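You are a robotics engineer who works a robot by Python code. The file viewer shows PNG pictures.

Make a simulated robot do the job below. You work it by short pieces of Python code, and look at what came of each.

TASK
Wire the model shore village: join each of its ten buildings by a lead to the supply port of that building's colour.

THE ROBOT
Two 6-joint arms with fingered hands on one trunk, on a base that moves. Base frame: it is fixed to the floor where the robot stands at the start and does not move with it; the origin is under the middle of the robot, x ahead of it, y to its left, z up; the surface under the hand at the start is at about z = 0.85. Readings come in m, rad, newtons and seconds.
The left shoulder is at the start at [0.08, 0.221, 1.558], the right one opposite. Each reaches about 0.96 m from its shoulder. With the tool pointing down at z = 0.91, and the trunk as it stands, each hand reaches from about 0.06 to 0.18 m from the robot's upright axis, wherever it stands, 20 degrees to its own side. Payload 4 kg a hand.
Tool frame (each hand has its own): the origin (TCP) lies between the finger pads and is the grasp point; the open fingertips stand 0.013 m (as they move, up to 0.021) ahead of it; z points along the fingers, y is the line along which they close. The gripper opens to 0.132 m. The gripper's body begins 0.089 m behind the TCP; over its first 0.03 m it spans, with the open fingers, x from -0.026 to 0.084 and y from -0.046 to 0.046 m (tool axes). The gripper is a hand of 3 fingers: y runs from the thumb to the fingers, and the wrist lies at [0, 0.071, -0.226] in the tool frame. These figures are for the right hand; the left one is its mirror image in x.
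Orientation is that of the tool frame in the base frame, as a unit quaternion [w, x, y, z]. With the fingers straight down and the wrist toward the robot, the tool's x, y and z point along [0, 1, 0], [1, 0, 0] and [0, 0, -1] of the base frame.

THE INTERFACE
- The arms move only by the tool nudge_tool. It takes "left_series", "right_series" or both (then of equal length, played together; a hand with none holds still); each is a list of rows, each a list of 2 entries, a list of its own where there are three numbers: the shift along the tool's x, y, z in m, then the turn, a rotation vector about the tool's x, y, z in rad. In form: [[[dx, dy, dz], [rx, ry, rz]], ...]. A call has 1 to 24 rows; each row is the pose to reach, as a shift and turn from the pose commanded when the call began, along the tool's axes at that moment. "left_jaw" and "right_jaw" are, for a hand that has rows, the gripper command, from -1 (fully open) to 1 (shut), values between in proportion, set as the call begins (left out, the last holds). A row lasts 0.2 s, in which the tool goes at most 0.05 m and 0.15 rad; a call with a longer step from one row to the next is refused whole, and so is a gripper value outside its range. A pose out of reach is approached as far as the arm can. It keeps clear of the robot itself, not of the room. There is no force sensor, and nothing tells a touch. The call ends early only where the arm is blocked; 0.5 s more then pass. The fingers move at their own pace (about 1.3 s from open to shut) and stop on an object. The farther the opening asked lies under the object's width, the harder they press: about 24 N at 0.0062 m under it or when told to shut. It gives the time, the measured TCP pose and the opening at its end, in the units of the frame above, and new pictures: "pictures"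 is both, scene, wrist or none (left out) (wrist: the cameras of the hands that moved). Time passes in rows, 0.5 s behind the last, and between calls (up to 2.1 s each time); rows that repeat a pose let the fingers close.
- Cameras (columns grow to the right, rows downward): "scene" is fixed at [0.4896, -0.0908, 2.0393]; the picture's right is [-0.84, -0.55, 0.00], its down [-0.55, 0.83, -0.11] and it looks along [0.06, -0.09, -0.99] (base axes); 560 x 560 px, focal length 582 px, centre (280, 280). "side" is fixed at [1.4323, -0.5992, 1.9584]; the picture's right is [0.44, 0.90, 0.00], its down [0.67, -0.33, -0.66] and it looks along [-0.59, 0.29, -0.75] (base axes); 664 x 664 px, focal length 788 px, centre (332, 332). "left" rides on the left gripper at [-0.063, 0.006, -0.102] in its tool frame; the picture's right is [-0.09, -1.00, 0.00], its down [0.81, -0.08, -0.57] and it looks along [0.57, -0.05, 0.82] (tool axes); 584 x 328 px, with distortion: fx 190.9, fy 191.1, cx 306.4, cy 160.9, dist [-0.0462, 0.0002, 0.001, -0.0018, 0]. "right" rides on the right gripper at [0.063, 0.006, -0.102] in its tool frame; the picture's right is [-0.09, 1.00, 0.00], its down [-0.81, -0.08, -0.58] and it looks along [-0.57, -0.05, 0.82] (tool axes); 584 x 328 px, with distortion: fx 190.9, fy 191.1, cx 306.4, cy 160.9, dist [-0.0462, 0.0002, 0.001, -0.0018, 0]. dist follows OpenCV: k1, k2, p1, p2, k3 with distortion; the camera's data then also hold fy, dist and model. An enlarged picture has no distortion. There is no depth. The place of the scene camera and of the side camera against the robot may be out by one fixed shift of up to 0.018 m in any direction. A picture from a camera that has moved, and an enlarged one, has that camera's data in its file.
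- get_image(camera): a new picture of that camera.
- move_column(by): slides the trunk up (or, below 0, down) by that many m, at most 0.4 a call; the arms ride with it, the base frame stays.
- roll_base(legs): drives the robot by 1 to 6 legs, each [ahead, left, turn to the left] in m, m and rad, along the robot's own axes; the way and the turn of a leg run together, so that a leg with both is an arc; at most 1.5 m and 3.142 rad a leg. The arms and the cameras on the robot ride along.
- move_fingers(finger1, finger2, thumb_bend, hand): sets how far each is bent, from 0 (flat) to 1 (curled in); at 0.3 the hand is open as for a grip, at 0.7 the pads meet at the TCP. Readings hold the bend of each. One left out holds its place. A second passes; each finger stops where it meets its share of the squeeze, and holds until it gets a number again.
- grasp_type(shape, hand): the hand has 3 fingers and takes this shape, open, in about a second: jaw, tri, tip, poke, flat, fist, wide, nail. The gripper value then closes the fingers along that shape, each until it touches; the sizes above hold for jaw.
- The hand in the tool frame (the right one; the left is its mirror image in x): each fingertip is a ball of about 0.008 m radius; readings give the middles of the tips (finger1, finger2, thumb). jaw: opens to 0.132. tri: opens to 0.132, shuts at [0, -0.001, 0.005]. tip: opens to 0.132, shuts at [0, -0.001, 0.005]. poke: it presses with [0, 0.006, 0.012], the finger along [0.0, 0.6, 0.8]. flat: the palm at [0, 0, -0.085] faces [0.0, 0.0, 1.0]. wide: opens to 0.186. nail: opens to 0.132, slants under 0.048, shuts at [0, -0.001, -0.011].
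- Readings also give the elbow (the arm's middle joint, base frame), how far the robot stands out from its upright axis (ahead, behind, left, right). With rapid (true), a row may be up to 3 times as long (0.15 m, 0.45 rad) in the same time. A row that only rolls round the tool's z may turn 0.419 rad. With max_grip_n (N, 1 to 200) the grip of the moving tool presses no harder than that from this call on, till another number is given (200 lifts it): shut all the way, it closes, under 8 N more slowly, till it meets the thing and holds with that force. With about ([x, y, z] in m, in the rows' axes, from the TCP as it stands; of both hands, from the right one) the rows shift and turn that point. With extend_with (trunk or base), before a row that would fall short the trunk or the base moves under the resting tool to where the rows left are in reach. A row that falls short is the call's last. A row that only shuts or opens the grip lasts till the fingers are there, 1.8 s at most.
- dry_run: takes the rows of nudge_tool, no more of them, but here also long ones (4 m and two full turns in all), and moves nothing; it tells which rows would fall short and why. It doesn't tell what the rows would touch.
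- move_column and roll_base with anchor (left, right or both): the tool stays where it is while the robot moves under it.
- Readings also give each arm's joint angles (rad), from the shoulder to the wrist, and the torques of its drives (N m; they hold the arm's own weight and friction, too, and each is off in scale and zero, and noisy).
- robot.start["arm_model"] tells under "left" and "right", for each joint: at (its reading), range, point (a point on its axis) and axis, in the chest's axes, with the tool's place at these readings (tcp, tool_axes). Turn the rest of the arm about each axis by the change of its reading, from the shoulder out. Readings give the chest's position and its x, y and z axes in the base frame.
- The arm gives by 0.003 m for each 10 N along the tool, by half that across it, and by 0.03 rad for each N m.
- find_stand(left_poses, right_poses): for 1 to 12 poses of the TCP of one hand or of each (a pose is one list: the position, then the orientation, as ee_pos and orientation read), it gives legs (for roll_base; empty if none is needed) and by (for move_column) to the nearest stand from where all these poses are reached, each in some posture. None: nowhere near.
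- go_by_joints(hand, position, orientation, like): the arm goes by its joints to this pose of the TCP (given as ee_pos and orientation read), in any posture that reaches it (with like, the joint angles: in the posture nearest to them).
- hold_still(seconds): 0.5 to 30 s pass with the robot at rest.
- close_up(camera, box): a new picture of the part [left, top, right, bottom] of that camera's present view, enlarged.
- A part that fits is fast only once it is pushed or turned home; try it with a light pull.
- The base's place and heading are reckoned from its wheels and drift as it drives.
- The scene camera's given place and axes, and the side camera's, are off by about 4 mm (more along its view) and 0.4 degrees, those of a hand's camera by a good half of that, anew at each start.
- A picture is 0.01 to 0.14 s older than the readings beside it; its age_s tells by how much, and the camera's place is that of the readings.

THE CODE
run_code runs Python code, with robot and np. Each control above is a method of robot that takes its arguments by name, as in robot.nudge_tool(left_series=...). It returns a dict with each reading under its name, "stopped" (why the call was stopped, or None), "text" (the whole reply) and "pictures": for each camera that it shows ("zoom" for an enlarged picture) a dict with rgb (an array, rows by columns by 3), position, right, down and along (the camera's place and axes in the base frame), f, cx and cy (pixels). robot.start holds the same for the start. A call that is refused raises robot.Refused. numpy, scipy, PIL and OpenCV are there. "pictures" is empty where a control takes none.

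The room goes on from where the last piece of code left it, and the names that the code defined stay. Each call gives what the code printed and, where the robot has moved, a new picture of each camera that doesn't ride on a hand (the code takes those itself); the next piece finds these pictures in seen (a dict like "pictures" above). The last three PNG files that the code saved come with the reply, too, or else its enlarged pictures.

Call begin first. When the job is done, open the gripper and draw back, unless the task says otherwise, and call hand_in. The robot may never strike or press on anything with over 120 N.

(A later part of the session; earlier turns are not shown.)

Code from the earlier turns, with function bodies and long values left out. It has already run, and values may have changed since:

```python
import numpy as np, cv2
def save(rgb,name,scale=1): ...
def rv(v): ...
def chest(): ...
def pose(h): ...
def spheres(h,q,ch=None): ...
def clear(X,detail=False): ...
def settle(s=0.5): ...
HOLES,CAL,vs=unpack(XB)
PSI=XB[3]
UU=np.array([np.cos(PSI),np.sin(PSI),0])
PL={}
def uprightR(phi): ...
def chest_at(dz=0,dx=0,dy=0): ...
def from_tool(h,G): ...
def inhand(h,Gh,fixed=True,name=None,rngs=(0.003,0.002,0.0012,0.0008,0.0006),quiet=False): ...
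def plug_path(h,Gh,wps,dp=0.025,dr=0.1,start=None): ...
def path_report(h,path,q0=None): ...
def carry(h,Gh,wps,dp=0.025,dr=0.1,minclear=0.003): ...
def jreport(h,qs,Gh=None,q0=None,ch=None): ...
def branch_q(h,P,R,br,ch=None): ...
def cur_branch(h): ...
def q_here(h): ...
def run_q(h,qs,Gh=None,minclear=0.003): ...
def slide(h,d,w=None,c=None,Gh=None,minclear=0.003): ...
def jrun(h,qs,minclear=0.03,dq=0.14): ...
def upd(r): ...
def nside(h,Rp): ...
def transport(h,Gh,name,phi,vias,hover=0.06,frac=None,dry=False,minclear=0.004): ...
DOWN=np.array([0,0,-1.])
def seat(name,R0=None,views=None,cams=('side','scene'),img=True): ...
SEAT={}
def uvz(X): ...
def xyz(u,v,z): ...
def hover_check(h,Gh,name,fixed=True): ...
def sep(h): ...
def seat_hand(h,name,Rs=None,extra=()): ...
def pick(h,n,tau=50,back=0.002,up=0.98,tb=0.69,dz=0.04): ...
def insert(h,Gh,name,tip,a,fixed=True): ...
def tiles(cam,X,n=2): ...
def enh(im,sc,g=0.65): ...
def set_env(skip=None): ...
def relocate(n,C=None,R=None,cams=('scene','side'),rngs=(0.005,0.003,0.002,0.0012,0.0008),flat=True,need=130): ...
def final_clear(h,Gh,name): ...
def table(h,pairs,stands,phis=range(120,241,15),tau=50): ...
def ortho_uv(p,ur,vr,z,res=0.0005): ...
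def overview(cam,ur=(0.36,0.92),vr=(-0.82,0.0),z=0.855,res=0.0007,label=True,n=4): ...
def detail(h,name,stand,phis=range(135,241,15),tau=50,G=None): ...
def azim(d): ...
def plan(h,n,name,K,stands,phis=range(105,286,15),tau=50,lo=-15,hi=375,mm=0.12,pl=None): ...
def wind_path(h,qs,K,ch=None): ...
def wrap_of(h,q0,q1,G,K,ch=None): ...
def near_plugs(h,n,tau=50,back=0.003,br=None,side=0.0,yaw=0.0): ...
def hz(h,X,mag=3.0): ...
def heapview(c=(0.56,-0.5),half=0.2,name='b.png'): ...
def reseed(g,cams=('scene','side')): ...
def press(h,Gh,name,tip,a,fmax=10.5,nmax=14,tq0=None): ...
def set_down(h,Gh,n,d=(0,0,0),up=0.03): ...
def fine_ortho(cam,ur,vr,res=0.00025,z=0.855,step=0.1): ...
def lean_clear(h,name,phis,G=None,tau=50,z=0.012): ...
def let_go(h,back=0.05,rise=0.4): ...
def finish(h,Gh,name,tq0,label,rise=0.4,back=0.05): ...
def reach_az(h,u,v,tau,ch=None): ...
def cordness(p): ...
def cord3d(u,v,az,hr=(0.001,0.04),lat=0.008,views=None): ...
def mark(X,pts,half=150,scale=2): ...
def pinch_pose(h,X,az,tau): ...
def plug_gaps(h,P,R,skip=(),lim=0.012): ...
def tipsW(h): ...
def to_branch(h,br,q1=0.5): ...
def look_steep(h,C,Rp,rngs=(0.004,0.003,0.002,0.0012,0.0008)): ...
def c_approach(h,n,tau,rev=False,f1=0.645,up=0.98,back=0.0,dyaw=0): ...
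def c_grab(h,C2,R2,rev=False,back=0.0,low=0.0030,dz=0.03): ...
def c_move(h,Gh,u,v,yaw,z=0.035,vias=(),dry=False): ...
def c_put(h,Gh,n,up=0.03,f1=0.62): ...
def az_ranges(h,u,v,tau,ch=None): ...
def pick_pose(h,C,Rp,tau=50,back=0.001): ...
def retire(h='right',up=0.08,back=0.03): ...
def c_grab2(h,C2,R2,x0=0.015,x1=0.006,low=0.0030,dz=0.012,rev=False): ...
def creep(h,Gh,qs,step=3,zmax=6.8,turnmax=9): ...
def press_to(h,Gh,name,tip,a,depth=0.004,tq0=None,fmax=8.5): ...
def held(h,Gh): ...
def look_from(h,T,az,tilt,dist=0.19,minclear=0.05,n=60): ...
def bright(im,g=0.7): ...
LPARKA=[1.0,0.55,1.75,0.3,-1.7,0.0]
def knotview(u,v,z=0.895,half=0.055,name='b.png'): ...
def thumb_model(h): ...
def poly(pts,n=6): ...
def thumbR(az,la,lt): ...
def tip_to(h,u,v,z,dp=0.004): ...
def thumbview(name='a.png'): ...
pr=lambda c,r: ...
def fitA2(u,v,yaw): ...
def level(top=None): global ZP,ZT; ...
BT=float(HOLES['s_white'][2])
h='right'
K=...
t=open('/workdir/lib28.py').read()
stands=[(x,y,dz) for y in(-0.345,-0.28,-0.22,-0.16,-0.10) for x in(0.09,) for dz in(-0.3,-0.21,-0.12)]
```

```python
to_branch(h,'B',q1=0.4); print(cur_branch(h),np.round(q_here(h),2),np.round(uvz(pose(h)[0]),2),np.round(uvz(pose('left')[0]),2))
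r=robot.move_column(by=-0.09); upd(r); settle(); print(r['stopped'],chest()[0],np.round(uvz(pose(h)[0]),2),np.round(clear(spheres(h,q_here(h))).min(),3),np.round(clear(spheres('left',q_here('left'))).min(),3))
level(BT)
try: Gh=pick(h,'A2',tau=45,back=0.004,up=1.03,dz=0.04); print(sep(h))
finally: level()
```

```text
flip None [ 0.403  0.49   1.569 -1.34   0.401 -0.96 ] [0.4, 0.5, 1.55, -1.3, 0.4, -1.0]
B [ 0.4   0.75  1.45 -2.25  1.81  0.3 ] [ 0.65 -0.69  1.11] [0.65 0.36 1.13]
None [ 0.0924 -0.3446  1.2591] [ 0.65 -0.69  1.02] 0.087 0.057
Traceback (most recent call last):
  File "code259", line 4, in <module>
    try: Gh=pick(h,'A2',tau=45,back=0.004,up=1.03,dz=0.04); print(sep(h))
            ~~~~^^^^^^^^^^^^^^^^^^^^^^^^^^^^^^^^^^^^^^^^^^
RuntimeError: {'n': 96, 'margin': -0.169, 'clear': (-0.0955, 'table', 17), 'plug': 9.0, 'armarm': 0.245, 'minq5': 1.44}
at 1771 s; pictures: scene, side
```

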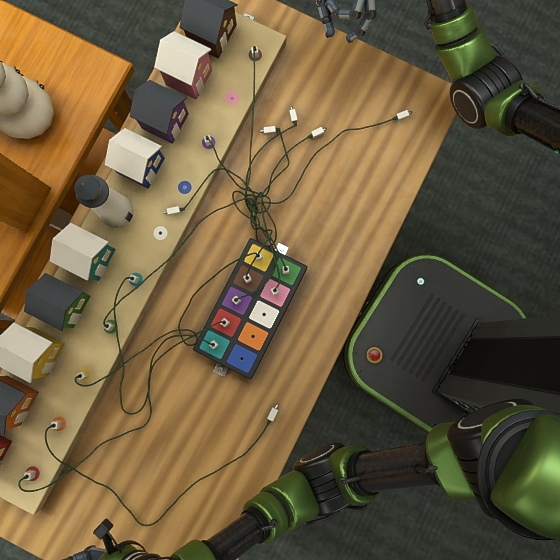

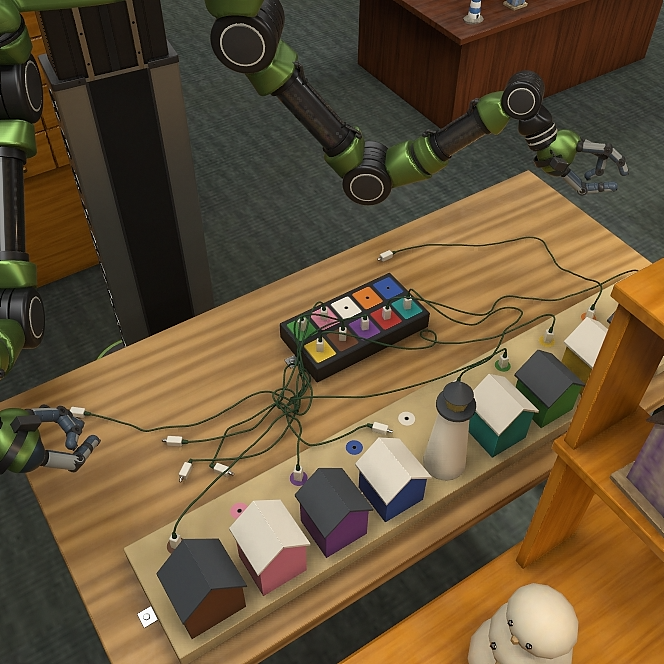

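```python
qs=[np.array(q) for q in([0.4,0.62,1.6,-1.4,0.8,0.6],[0.35,0.62,1.6,1.3,0.8,1.4],[0.2,0.78,1.45,2.45,1.5,2.0])]
rep=jreport(h,qs,q0=q_here(h)); print(rep)
```

```text
{'clear': (0.058, 'table', np.int64(18)), 'plug': (9.0,), 'armarm': 0.408, 'track': [[0.647, -0.694, 1.022], [0.705, -0.658, 1.227], [0.602, -0.738, 1.366], [0.528, -0.891, 1.376], [0.568, -1.028, 1.274], [0.675, -1.033, 1.16], [0.803, -0.881, 1.059]]}
at 1771 s; pictures: none, as the robot has not moved
```

```python
qs=[np.array(q) for q in([0.3,0.62,1.6,-1.4,0.8,0.6],[0.15,0.62,1.6,1.3,0.8,1.4],[0.0,0.70,1.65,2.45,1.5,2.0])]
rep=jreport(h,qs,q0=q_here(h)); print(rep)
jrun(h,qs); settle(); print(np.round(q_here(h),2))
level(BT)
try: Gh=pick(h,'A2',tau=45,back=0.004,up=1.03,dz=0.04); print(sep(h))
finally: level()
```

```text
{'clear': (0.053, 'table', np.int64(18)), 'plug': (9.0,), 'armarm': 0.388, 'track': [[0.647, -0.694, 1.022], [0.71, -0.609, 1.227], [0.618, -0.676, 1.366], [0.571, -0.823, 1.376], [0.643, -0.935, 1.273], [0.743, -0.907, 1.169], [0.821, -0.732, 1.092]]}
[-0.    0.7   1.65  2.44  1.5   2.01]
approach: fit-map [-0.5 -0.2  1.2] [ 0.3 -0.9  0.4] {0: (114, 139)} thumb [ -3.2 -16.7  17. ]
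  last step [-0.8  1.3 -3. ] {0: (108, 132)}
  left over [-0.   0.1 -1.5] {0: (48, 80)}
  closed [ 0.0116  0.0098  0.0023  0.0002 -0.0128  0.0054] [0.7, 1.0, 0.7] 0.0255
inhand [5.5 0.3 9.8] turn vs last [ 1.2  1.6 11.8] tips [-4.3 12.5  3. ] [ -5.9 -13.    3.8] {0: (64, 83)} O [0. 0. 0.] axis [ 0.599  0.801 -0.01 ]
  lifted [ 0.0123  0.0098  0.0014 -0.0003 -0.011   0.0045] 0.0245
inhand [5.7 0.7 8.4] turn vs last [-6.7  0.7 -4.3] tips [-5.5 11.5  3.6] [ -3.8 -12.9   2.7] {0: (48, 67), 1: (67, 78), 2: (90, 115)} O [-0.6 -0.8  0.2] axis [ 0.658  0.753 -0.023]
0.0245
at 1803 s; pictures: scene, side, a.png
```

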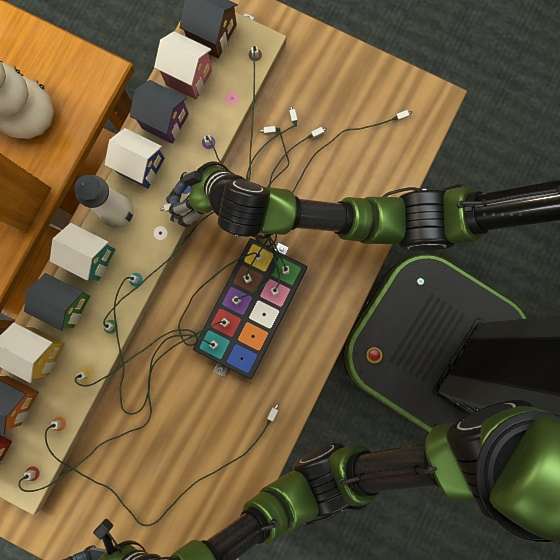

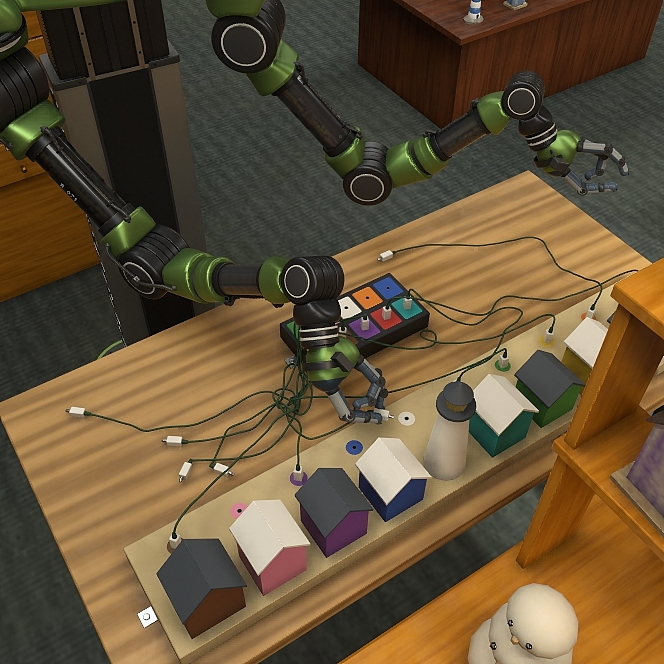

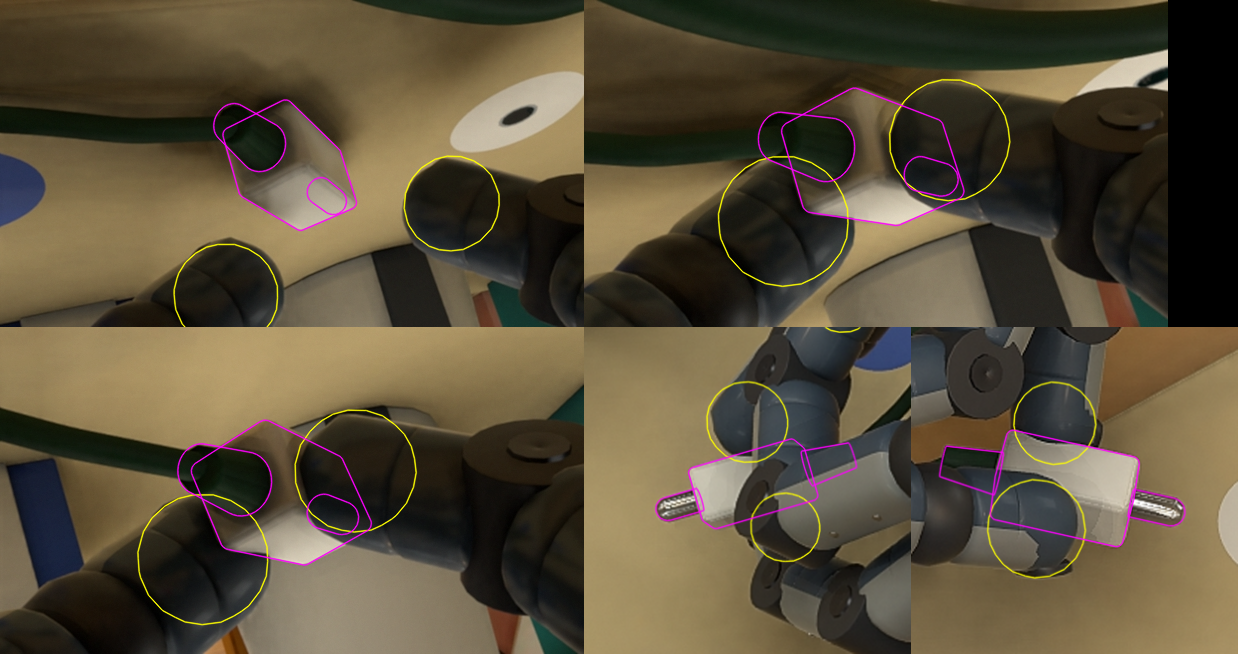

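```python
qs=transport(h,Gh,'s_white',150,[(0.77,-0.285,0.95),(0.765,-0.275,0.955),(0.78,-0.255,0.952)],frac=[0.35,1.0,1.0],dry=True)
print(np.round(wind_path(h,qs,K)[::4]))
k=len(qs)-4; run_q(h,qs[:k],Gh); settle(); Gh,inf=inhand(h,Gh); save(inf['im'],'a.png'); print(np.round(uvz(from_tool(h,Gh)[0]),3),sep(h)); heapview((0.73,-0.31),0.16)
```

```text
transport True {'n': 27, 'margin': 0.323, 'clear': (0.0344, 'houses', 2), 'plug': 0.0369, 'armarm': 0.238, 'minq5': 0.78} [-0.77  0.78  1.09  2.44  0.78  0.05]
[ -1.  16.  34.  54.  76.  99. 114.]
inhand [5.9 0.6 8.7] turn vs last [ 3.3  1.2 -0.4] tips [-5.6 11.7  3.2] [ -3.7 -12.7   3.8] {0: (70, 91), 1: (75, 83), 2: (112, 146)} O [-1.6  1.   0.2] axis [ 0.124  0.085 -0.989]
[ 0.766 -0.279  0.956] 0.0245
at 1809 s; pictures: scene, side, a.png, b.png
```

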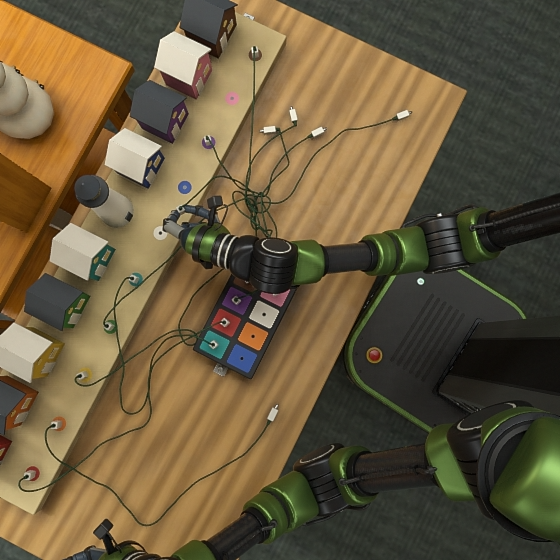

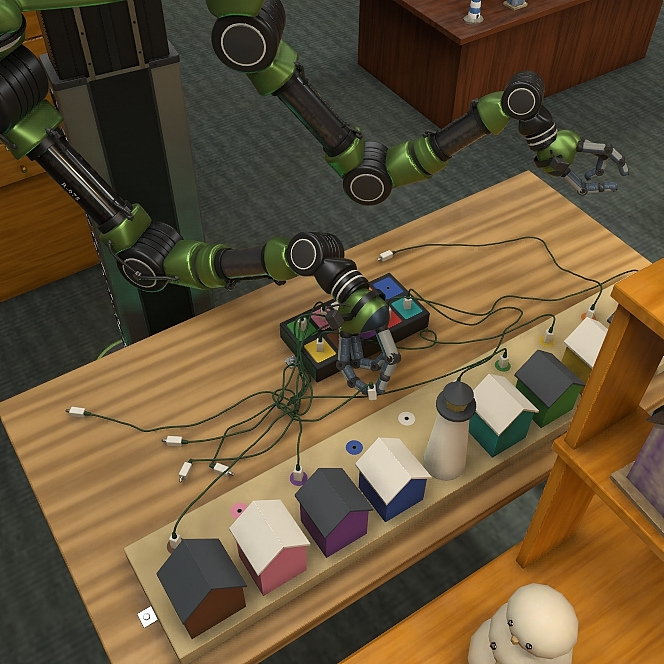

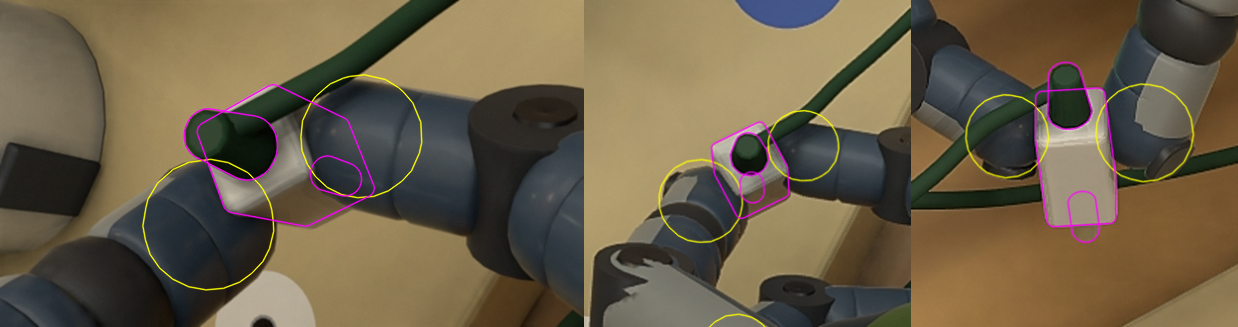

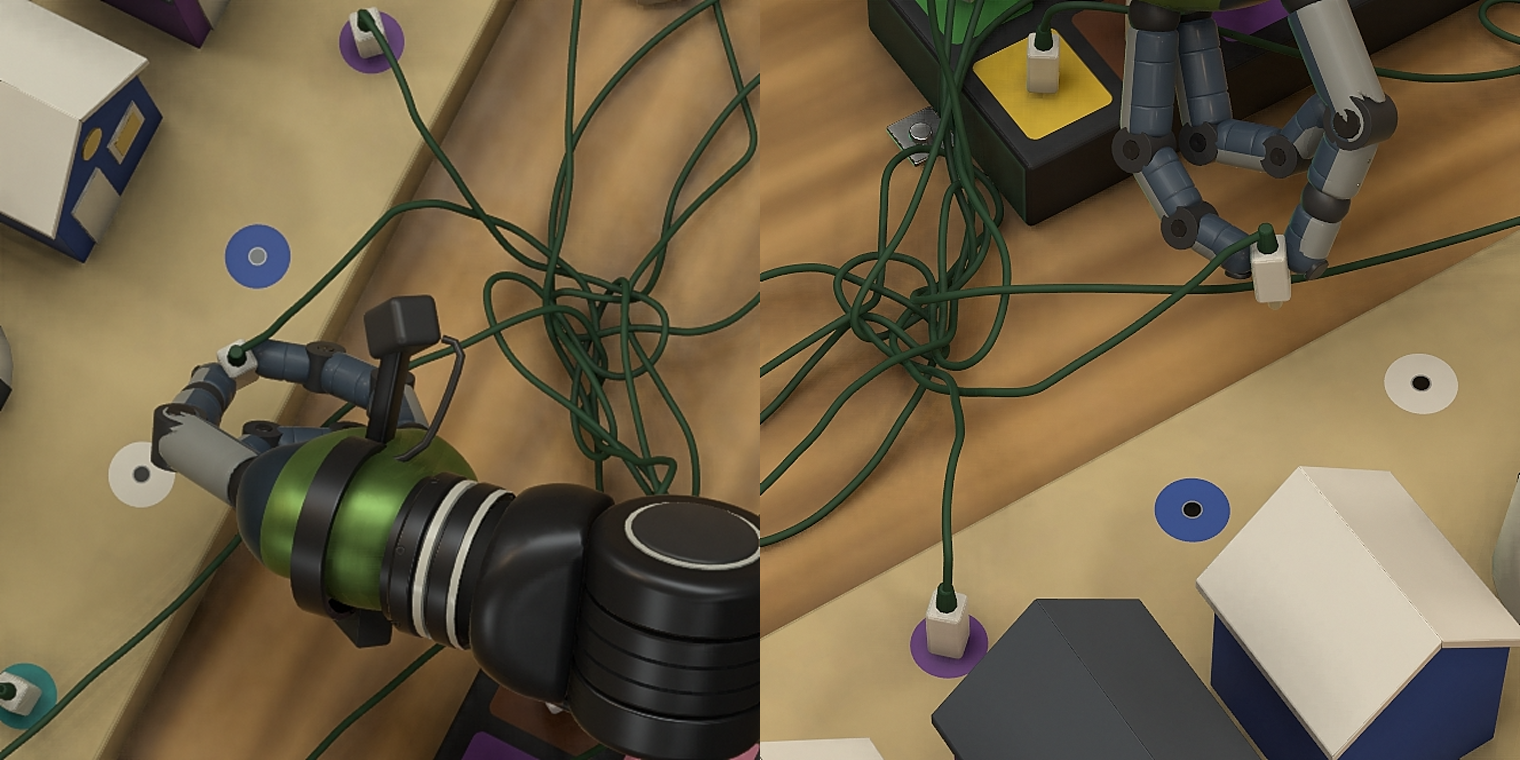

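```python
Ru=uprightR(np.radians(150)+PSI); T=HOLES['s_white']+[0,0,0.052]
print(path_report(h,plug_path(h,Gh,[(T,Ru)])))
carry(h,Gh,[(T,Ru)],dp=0.015); settle()
Gh,tip,a_=hover_check(h,Gh,'s_white'); final_clear(h,Gh,'s_white'); heapview((0.73,-0.31),0.16)
```

```text
{'ok': True, 'margin': 0.317, 'jump': 0.12, 'clear': (0.0367, 'houses', 2), 'n': 3, 'minq5': 0.76, 'minq3': 1.12, 'qend': array([-0.75  ,  0.7544,  1.124 ,  2.545 ,  0.7622, -0.0477])}
inhand [5.8 0.9 8.6] turn vs last [-1.9 -0.9  0. ] tips [-4.6 12.6  2.9] [ -3.8 -13.    3.2] {0: (68, 99), 1: (83, 100), 2: (95, 129)} O [ 0.3 -0.5  0.2] axis [-0.015  0.008 -1.   ]
pin tip mm [-1.94  2.86 29.01] tilt deg [0.4 0.8] reg [ 0.6 -0.3 -0.4 -1.4 -1.1 -0.2] {'s_white': 40, 's_blue': 72} sd [0.18 0.19 0.25]
final clearance {'board': (0.0043, 6)} marg 0.41
at 1811 s; pictures: scene, side, a.png, b.png
```

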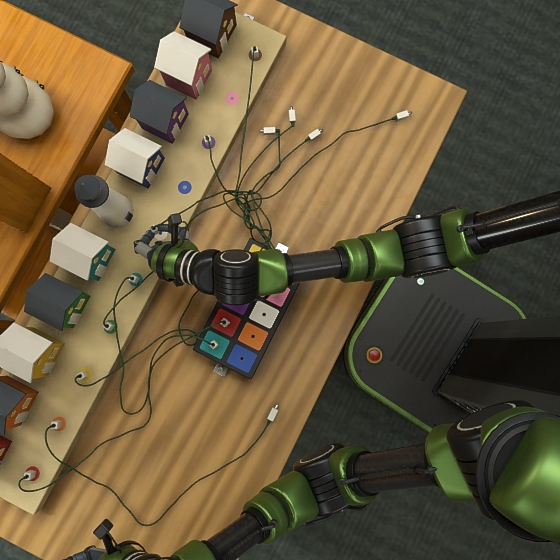

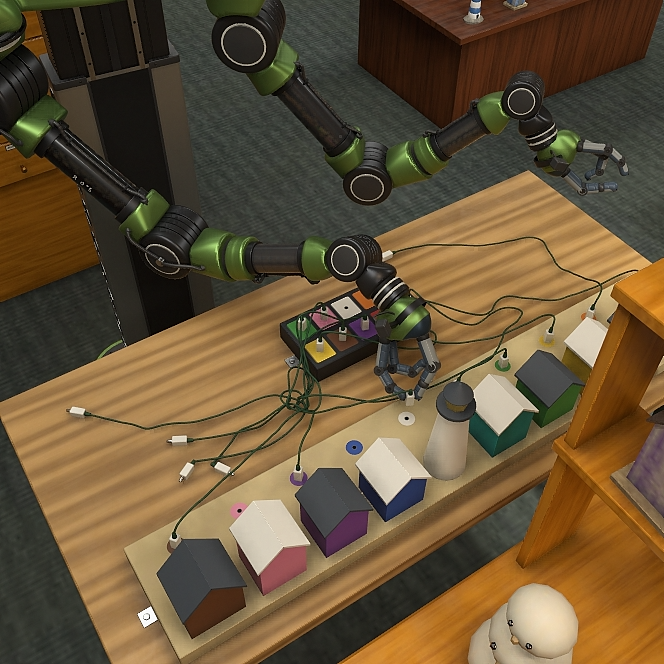

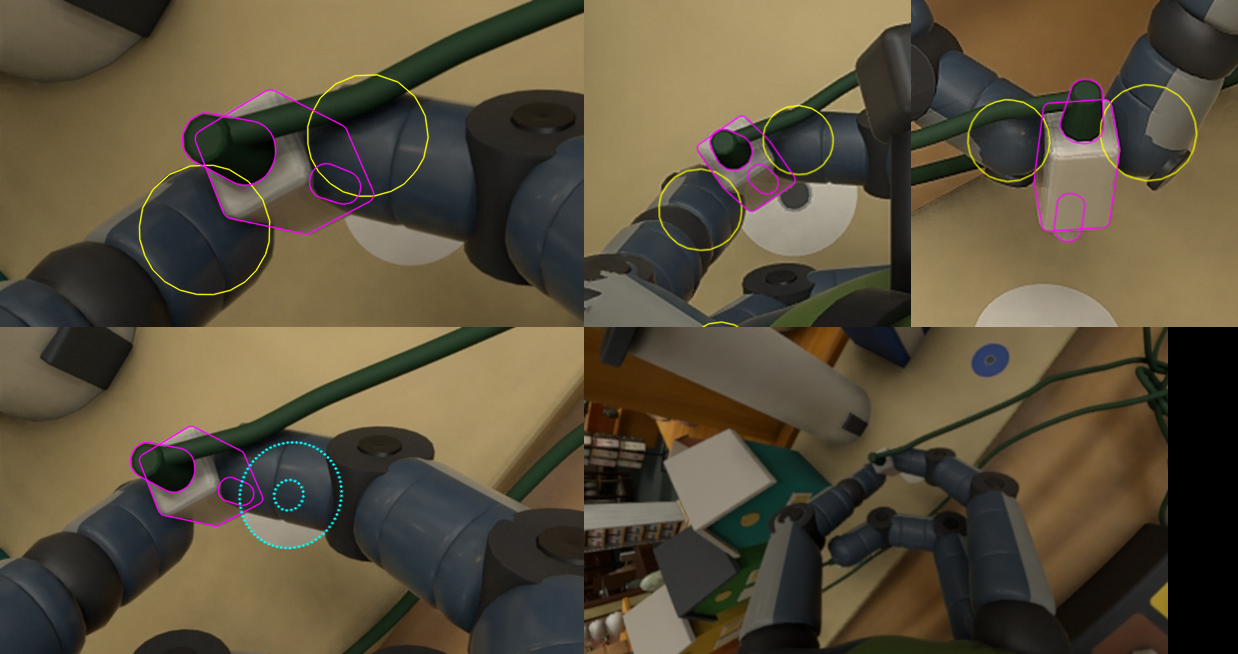

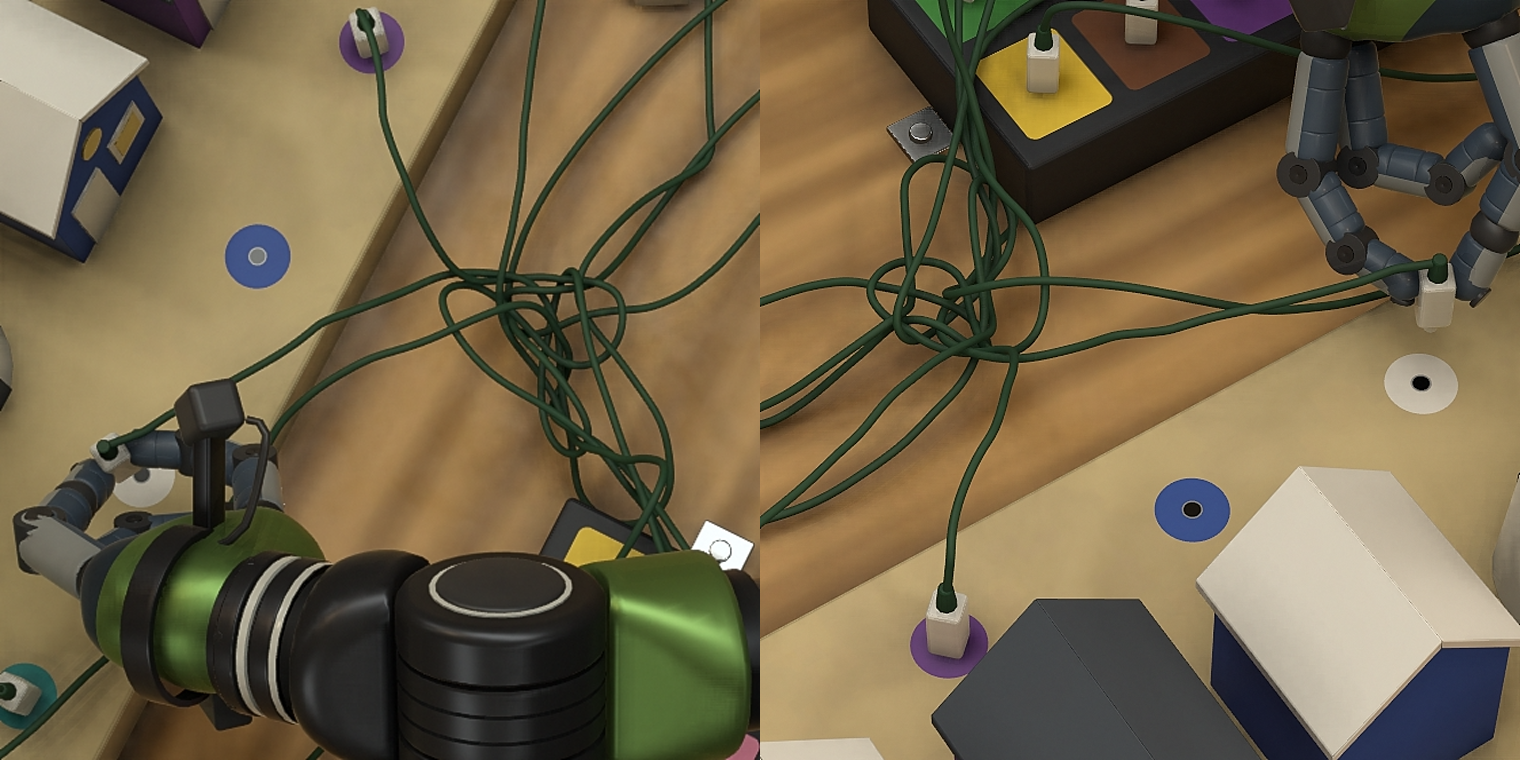

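```python
Gh,tip,a_,tq0,res=insert(h,Gh,'s_white',tip,a_); print(res)
r=seat('s_white',from_tool(h,Gh)[1]); save(r,'b.png')
```

```text
8mm tip [ 0.03 -0.51  8.49] tilt [-0.1 -0. ] reg 92 fit 237 f [-4.8 12.7  3.1] th [ -4.1 -12.9   3.3]
  2mm tip [ 0.88 -0.46  2.45] tilt [ 1.3 -0.3] reg 96 fit 76 f [-4.7 12.7  2.8] th [ -3.8 -12.9   3.8]
  2mm tip [-2.06  0.24  2.41] tilt [-2.8  0.1] reg 84 fit 65 f [-3.6 12.2  2.6] th [ -3.2 -13.4   2.7]
  2mm tip [-0.04 -0.64  2.21] tilt [ 0.1 -0. ] reg 101 fit 65 f [-3.8 12.3  2.7] th [ -3.2 -13.3   2.7]
  2mm tip [0.85 0.79 1.56] tilt [0.3 0.4] reg 98 fit 66 f [-4.2 12.4  2.9] th [ -3.4 -13.2   2.7]
   0 F [-0.   0.2  0.3] tip [-0.41 -0.06 -0.03] tilt [ 1.3 -0. ] reg 93 fit 69 f [-3.5 12.2  2.6] th [ -2.8 -13.4   2.7] 0.0256
   1 F [-1.9 -0.3  3.1] tip [-0.34 -0.1  -1.46] tilt [0.2 0.2] reg 92 fit 69 f [-3.9 11.9  4.1] th [ -2.8 -13.4   2.7] 0.0253
   2 F [-2.2 -1.3  2.8] tip [ 0.05  0.42 -3.9 ] tilt [-4.8 -2.8] reg 95 fit 65 f [-2.8 12.9  3.5] th [ -3.9 -12.4   3.8] 0.0253
   3 F [-1.7 -1.6  4.4] tip [ 0.18  0.37 -4.45] tilt [-2.7 -3.3] reg 94 fit 71 f [-3.2 12.5  3.8] th [ -3.5 -13.    3.7] 0.0255
   4 F [-0.7  0.8  7.4] tip [-0.19  0.04 -4.47] tilt [ 1.7 -0.8] reg 85 fit 73 f [-2.4 12.7  3.3] th [ -1.9 -13.7   2.6] 0.0264
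   5 F [-1.8  1.1 10.1] tip [-0.42 -0.14 -5.14] tilt [ 1.9 -0.8] reg 80 fit 77 f [-1.9 12.6  3.2] th [ -1.4 -13.8   2.5] 0.0264
   6 F [-1.2  1.9  8.1] tip [ 0.55  0.39 -9.58] tilt [ 2.2 -0.3] reg 72 fit 77 f [-2.9 13.   3.9] th [ -2.  -13.4   2.4] 0.0264
   7 F [-0.7  1.4  9.3] tip [  0.78   0.52 -10.28] tilt [ 1.9 -0.1] reg 71 fit 79 f [-3.1 13.2  4.1] th [ -2.2 -13.2   2.5] 0.0264
   8 F [-2.9 -1.5 13.3] tip [  0.49   0.46 -10.36] tilt [0.2 0.2] reg 72 fit 74 f [-2.6 13.   4. ] th [ -1.9 -13.4   2.3] 0.0264
   -> home
home
s_white centre height 12.2 lowest edge 0.17 tilt 0.2 xy [-0.1  0.2] {0: (89, 130), 1: (65, 107)}
at 1828 s; pictures: scene, side, a.png, b.png
```

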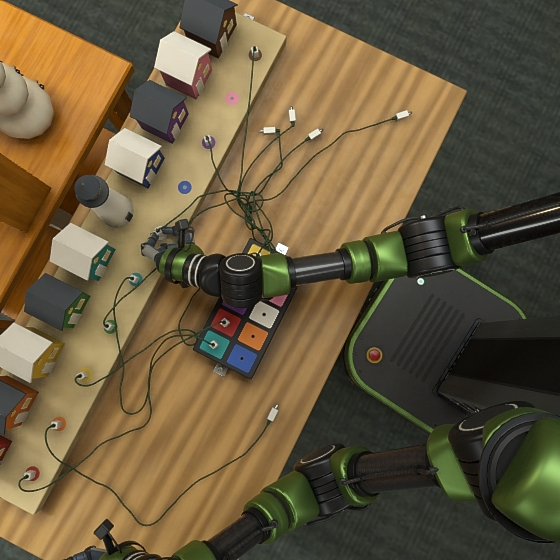

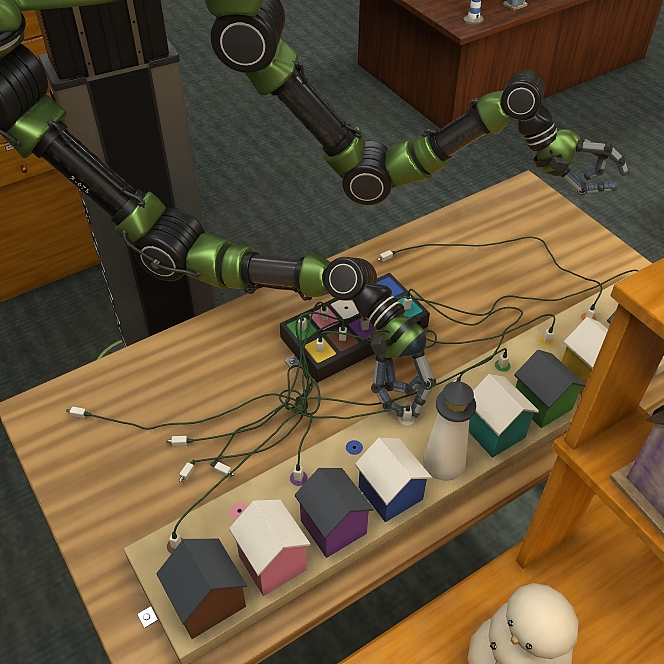

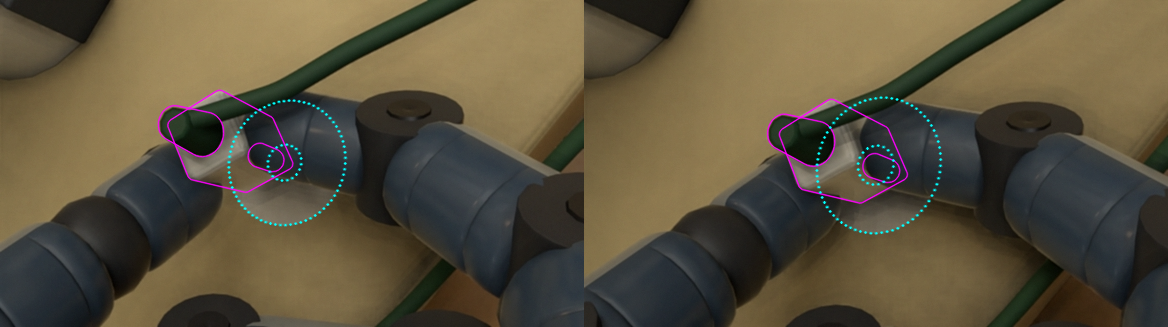

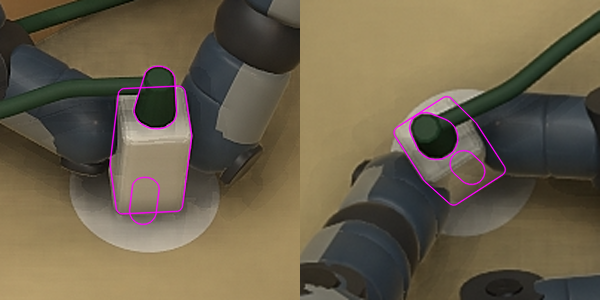

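```python
r=finish(h,Gh,'s_white',tq0,'A2',rise=0.35); heapview((0.75,-0.24),0.12)
save(robot.get_image(camera=h)['pictures'][h]['rgb'],'a.png')
```

```text
unloaded [ 0.7  1.4 -0.4]
  pull [ 0.1  2.5 -2.9] tip [-0.34  0.18 -9.43] tilt [-0.7  1.6] reg 69 fit 76 f [-3.9 12.6  3.5] th [ -2.2 -13.2   1.9]
  reg [ 1.   0.1 -1.2] {'s_white': 110}
s_white centre height 9.58 lowest edge -2.62 tilt 2.0 xy [ 1.9 -0.3] {0: (77, 107)}
at 1840 s; pictures: scene, side, b.png, a.png
```

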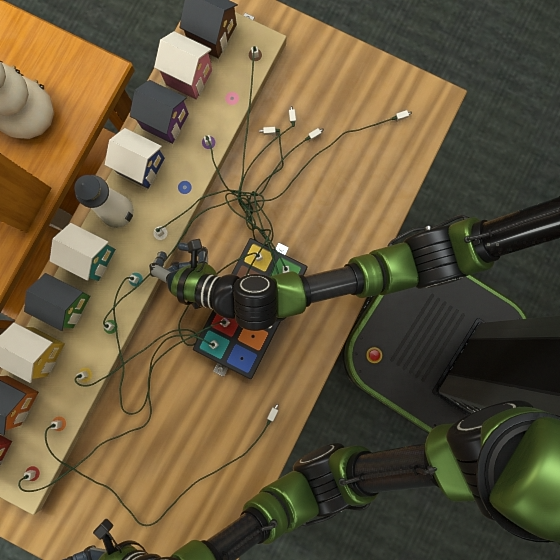

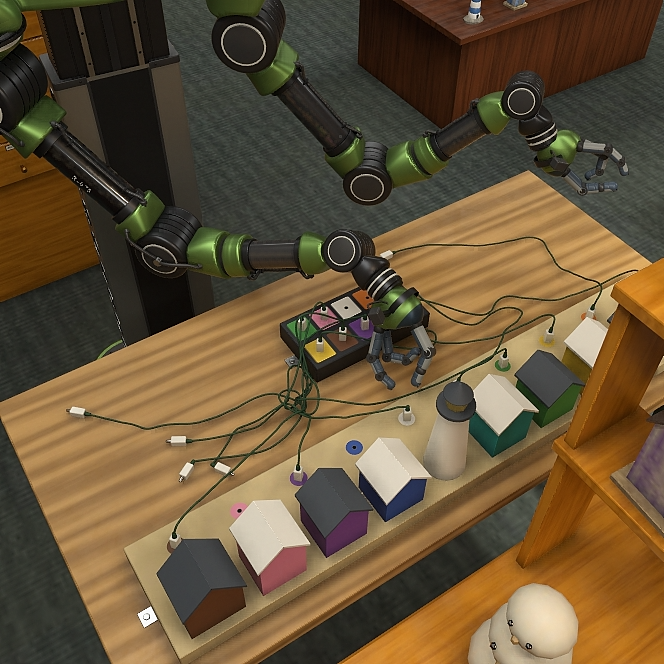

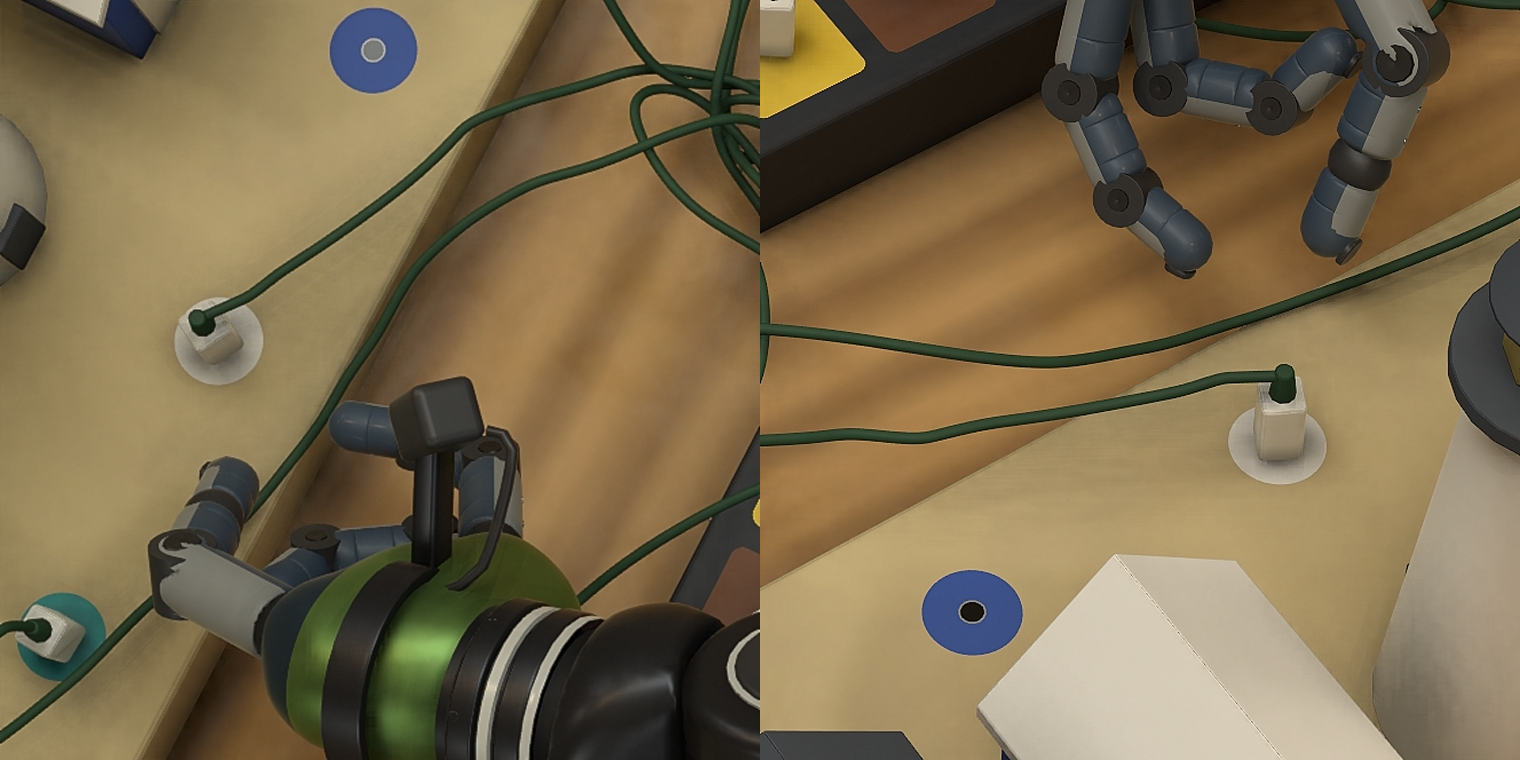

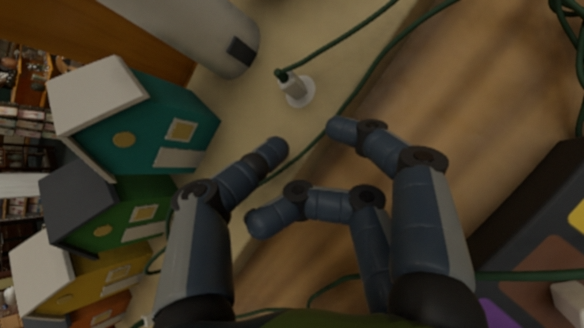

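```python
slide(h,np.array([0,0,0.10])-0.05*UU); settle(); print(np.round(q_here(h),2))
q=q_here(h).copy(); q[0]=0.75; rep=jreport(h,[q],q0=q_here(h)); print(rep)
jrun(h,[q]); settle()
R0=SEAT['s_white'][1]; R0=rv(np.cross(R0[:,0],DOWN))@R0; save(seat('s_white',R0),'b.png')
save(fine_ortho('scene',(0.44,0.82),(-0.70,-0.20),res=0.00036),'a.png')
```

```text
[-0.88  0.51  1.63  2.41  0.76  0.07]
{'clear': (0.027, 'houses', np.int64(0)), 'plug': (9.0,), 'armarm': 0.173, 'track': [[0.698, -0.196, 1.013], [0.774, -0.359, 1.013], [0.807, -0.535, 1.014], [0.787, -0.749, 1.014], [0.721, -0.916, 1.015], [0.616, -1.062, 1.015], [0.446, -1.194, 1.016]]}
Traceback (most recent call last):
  File "code266", line 3, in <module>
    jrun(h,[q]); settle()
    ~~~~^^^^^^^
RuntimeError: {'clear': (0.027, 'houses', np.int64(0)), 'plug': (9.0,), 'armarm': 0.173, 'track': [[0.698, -0.196, 1.013], [0.774, -0.359, 1.013], [0.807, -0.535, 1.014], [0.787, -0.749, 1.014], [0.721, -0.916, 1.015], [0.616, -1.062, 1.015], [0.446, -1.194, 1.016]]}
at 1842 s; pictures: scene, side
```

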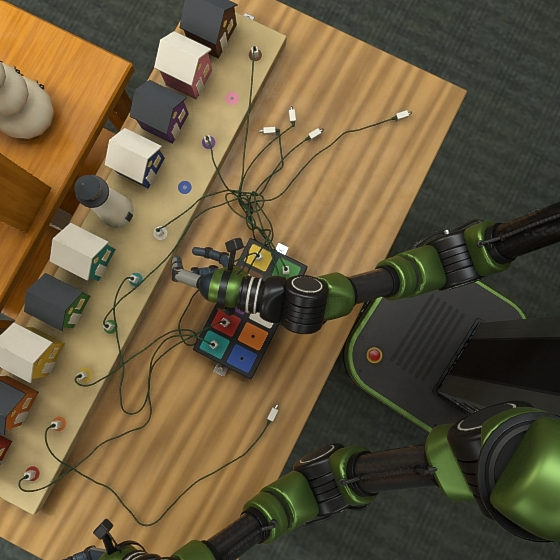

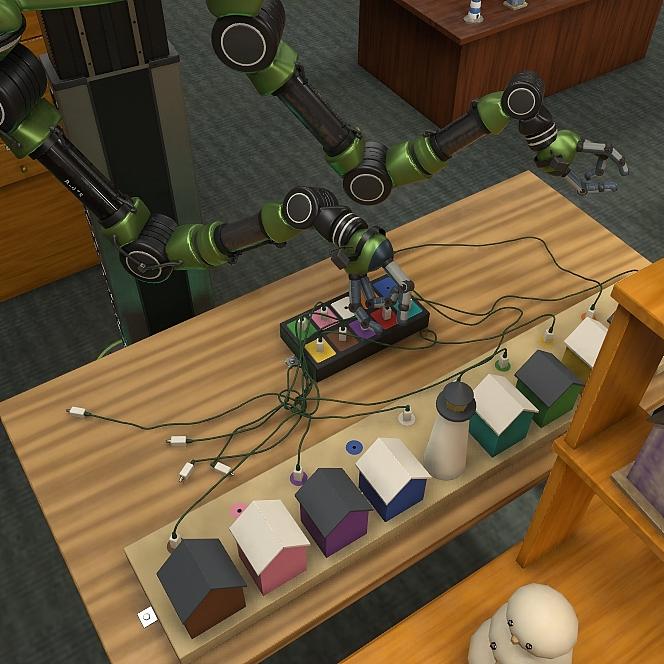

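```python
r=robot.move_column(by=0.09); upd(r); settle(); print(chest()[0])
q=q_here(h).copy(); q[0]=0.55; rep=jreport(h,[q],q0=q_here(h)); print(rep['clear'],rep['track'][-1])
jrun(h,[q]); settle()
R0=SEAT['s_white'][1]; R0=rv(np.cross(R0[:,0],DOWN))@R0; save(seat('s_white',R0),'b.png')
save(fine_ortho('scene',(0.44,0.82),(-0.70,-0.20),res=0.00036),'a.png')
```

```text
[ 0.0911 -0.3425  1.3487]
(0.09, 'tower', np.int64(1)) [0.561, -1.114, 1.106]
s_white centre height 12.45 lowest edge 0.31 tilt 1.1 xy [ 0.3 -0.6] {0: (86, 113), 1: (61, 87)}
at 1852 s; pictures: scene, side, b.png, a.png
```

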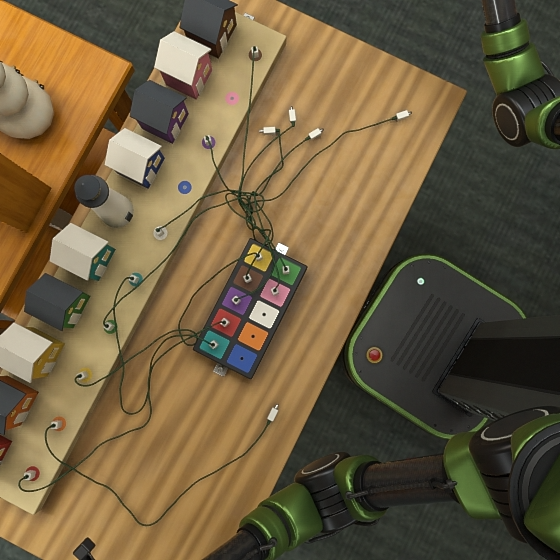

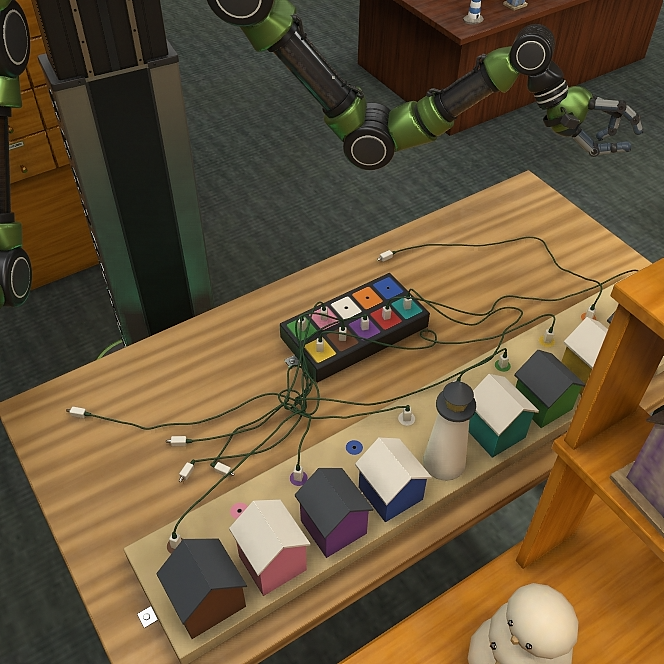

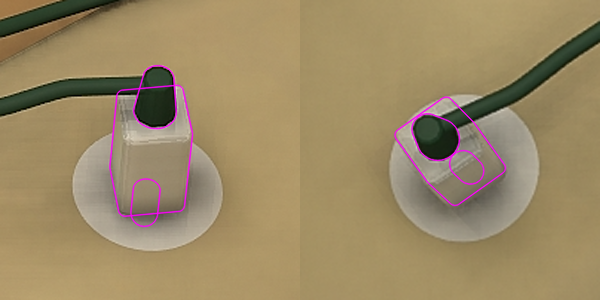

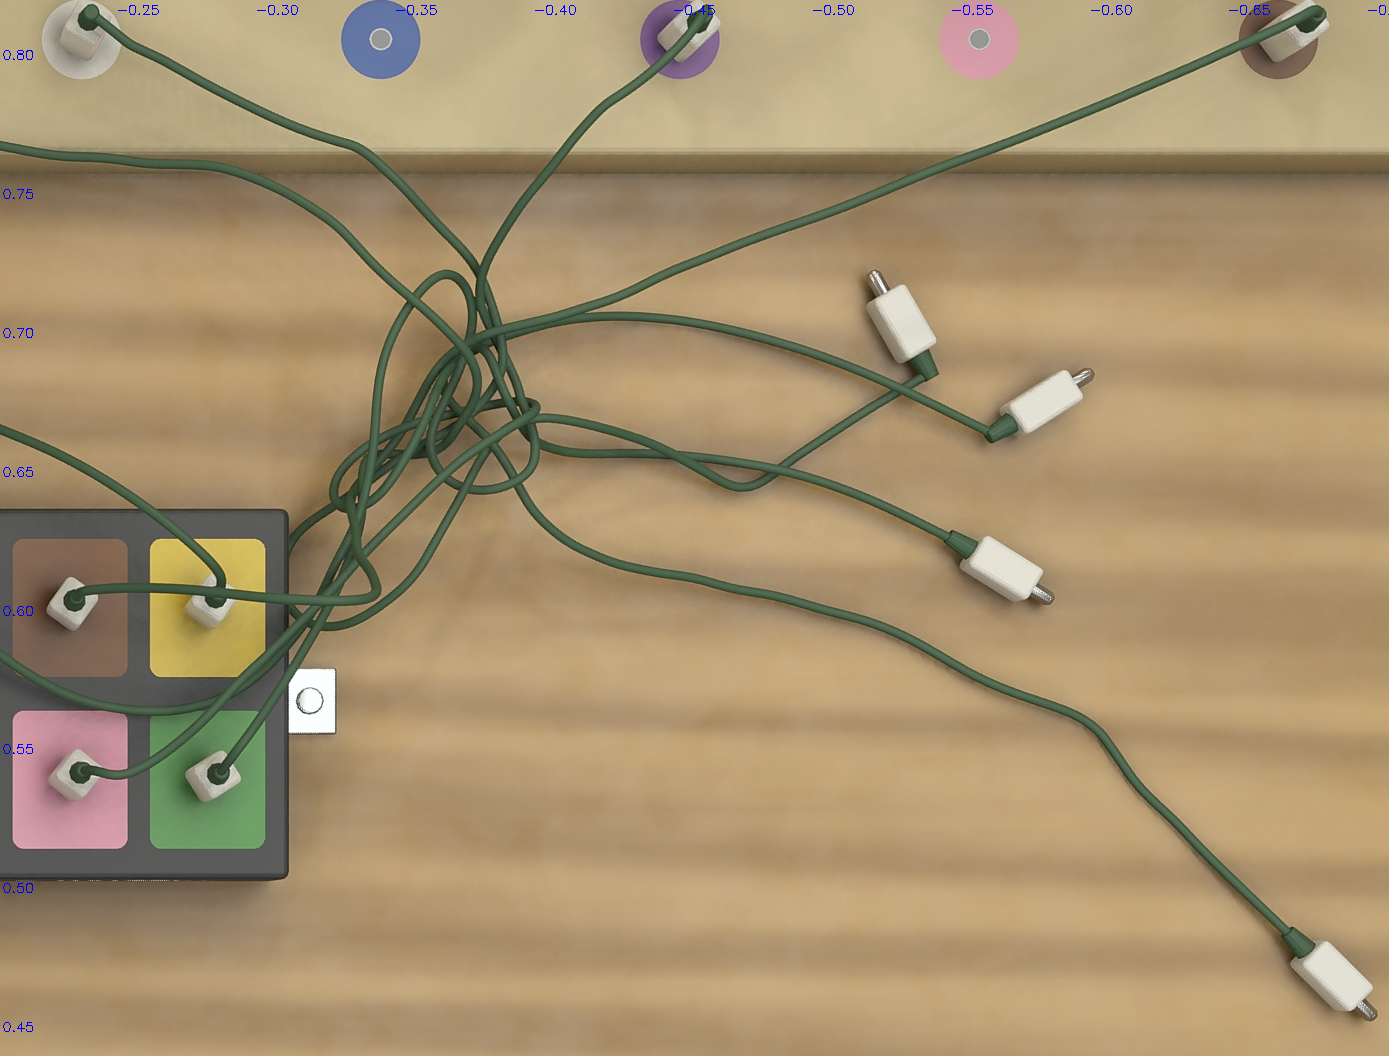

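```python
save(reseed({'C1':(0.615,-0.56,240),'A1':(0.703,-0.524,28),'B1':(0.675,-0.575,-60),'C2':(0.468,-0.68,228)}),'a.png')
K=xyz(0.70,-0.42,0.89); h='left'
for tau in(44,47): near_plugs('left','B1',tau,br='A')
stands=[None]+[(0.09,y,dz) for y in(-0.345,-0.45,-0.55,-0.65) for dz in(-0.3,-0.21,-0.12)]
plan('left','B1','s_pink',K,stands,phis=range(90,271,15),lo=-175,hi=175,tau=46)
```

```text
C1 uvz [ 0.6151 -0.5596  0.8569] yaw(uv) -121.9 pitch,roll [ 0.  -1.1] {0: (176, 200), 1: (139, 205)}
A1 uvz [ 0.7031 -0.5237  0.857 ] yaw(uv) 30.1 pitch,roll [-0.2  0.5] {0: (159, 207), 1: (152, 187)}
B1 uvz [ 0.6744 -0.5738  0.857 ] yaw(uv) -58.0 pitch,roll [0.  1.6] {0: (151, 199), 1: (180, 200)}
C2 uvz [ 0.4689 -0.6784  0.8568] yaw(uv) -134.9 pitch,roll [ 0.4 -1.4] {0: (175, 205), 1: (173, 200)}
B1 44 q [-0.61  0.42  1.34 -0.51 -1.23 -1.12] marg 0.77 near {'A1': (-0.0002, 1)} arm clear [0.032 0.064 0.103 0.128 0.112 0.119 0.135 0.138]
B1 47 q [-0.6   0.39  1.37 -0.51 -1.18 -1.1 ] marg 0.82 near {'A1': (-0.0005, 1)} arm clear [0.026 0.058 0.097 0.121 0.11  0.114 0.129 0.131]
== left B1 s_pink
    None  | A m0.81 210:-128 | B m0.23 195:-136 210:-128
    (0.09, -0.345, -0.3)  | A m0.60 120:174 | B m0.20 210:-128
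    (0.09, -0.345, -0.21)  | A m0.81 210:-128 | B m0.23 195:-136 210:-128
    (0.09, -0.45, -0.3)  | A m0.60 120:174 240:-114 | B m0.09 210:-128 225:-121 240:-114
    (0.09, -0.45, -0.21)  | A m0.82 120:174 225:-121 | B m0.11 210:-128 225:-121
    (0.09, -0.45, -0.12)  | A m0.86 210:-128 | B m0.17 210:-128
    (0.09, -0.55, -0.3)  | A m0.62 120:174
    (0.09, -0.55, -0.21)  | A m0.86 120:174 240:-114
    (0.09, -0.55, -0.12)  | A m0.98 225:-121
    (0.09, -0.65, -0.21)  | A m0.85 240:-114
    (0.09, -0.65, -0.12)  | A m1.02 240:-114
at 1852 s; pictures: a.png
```

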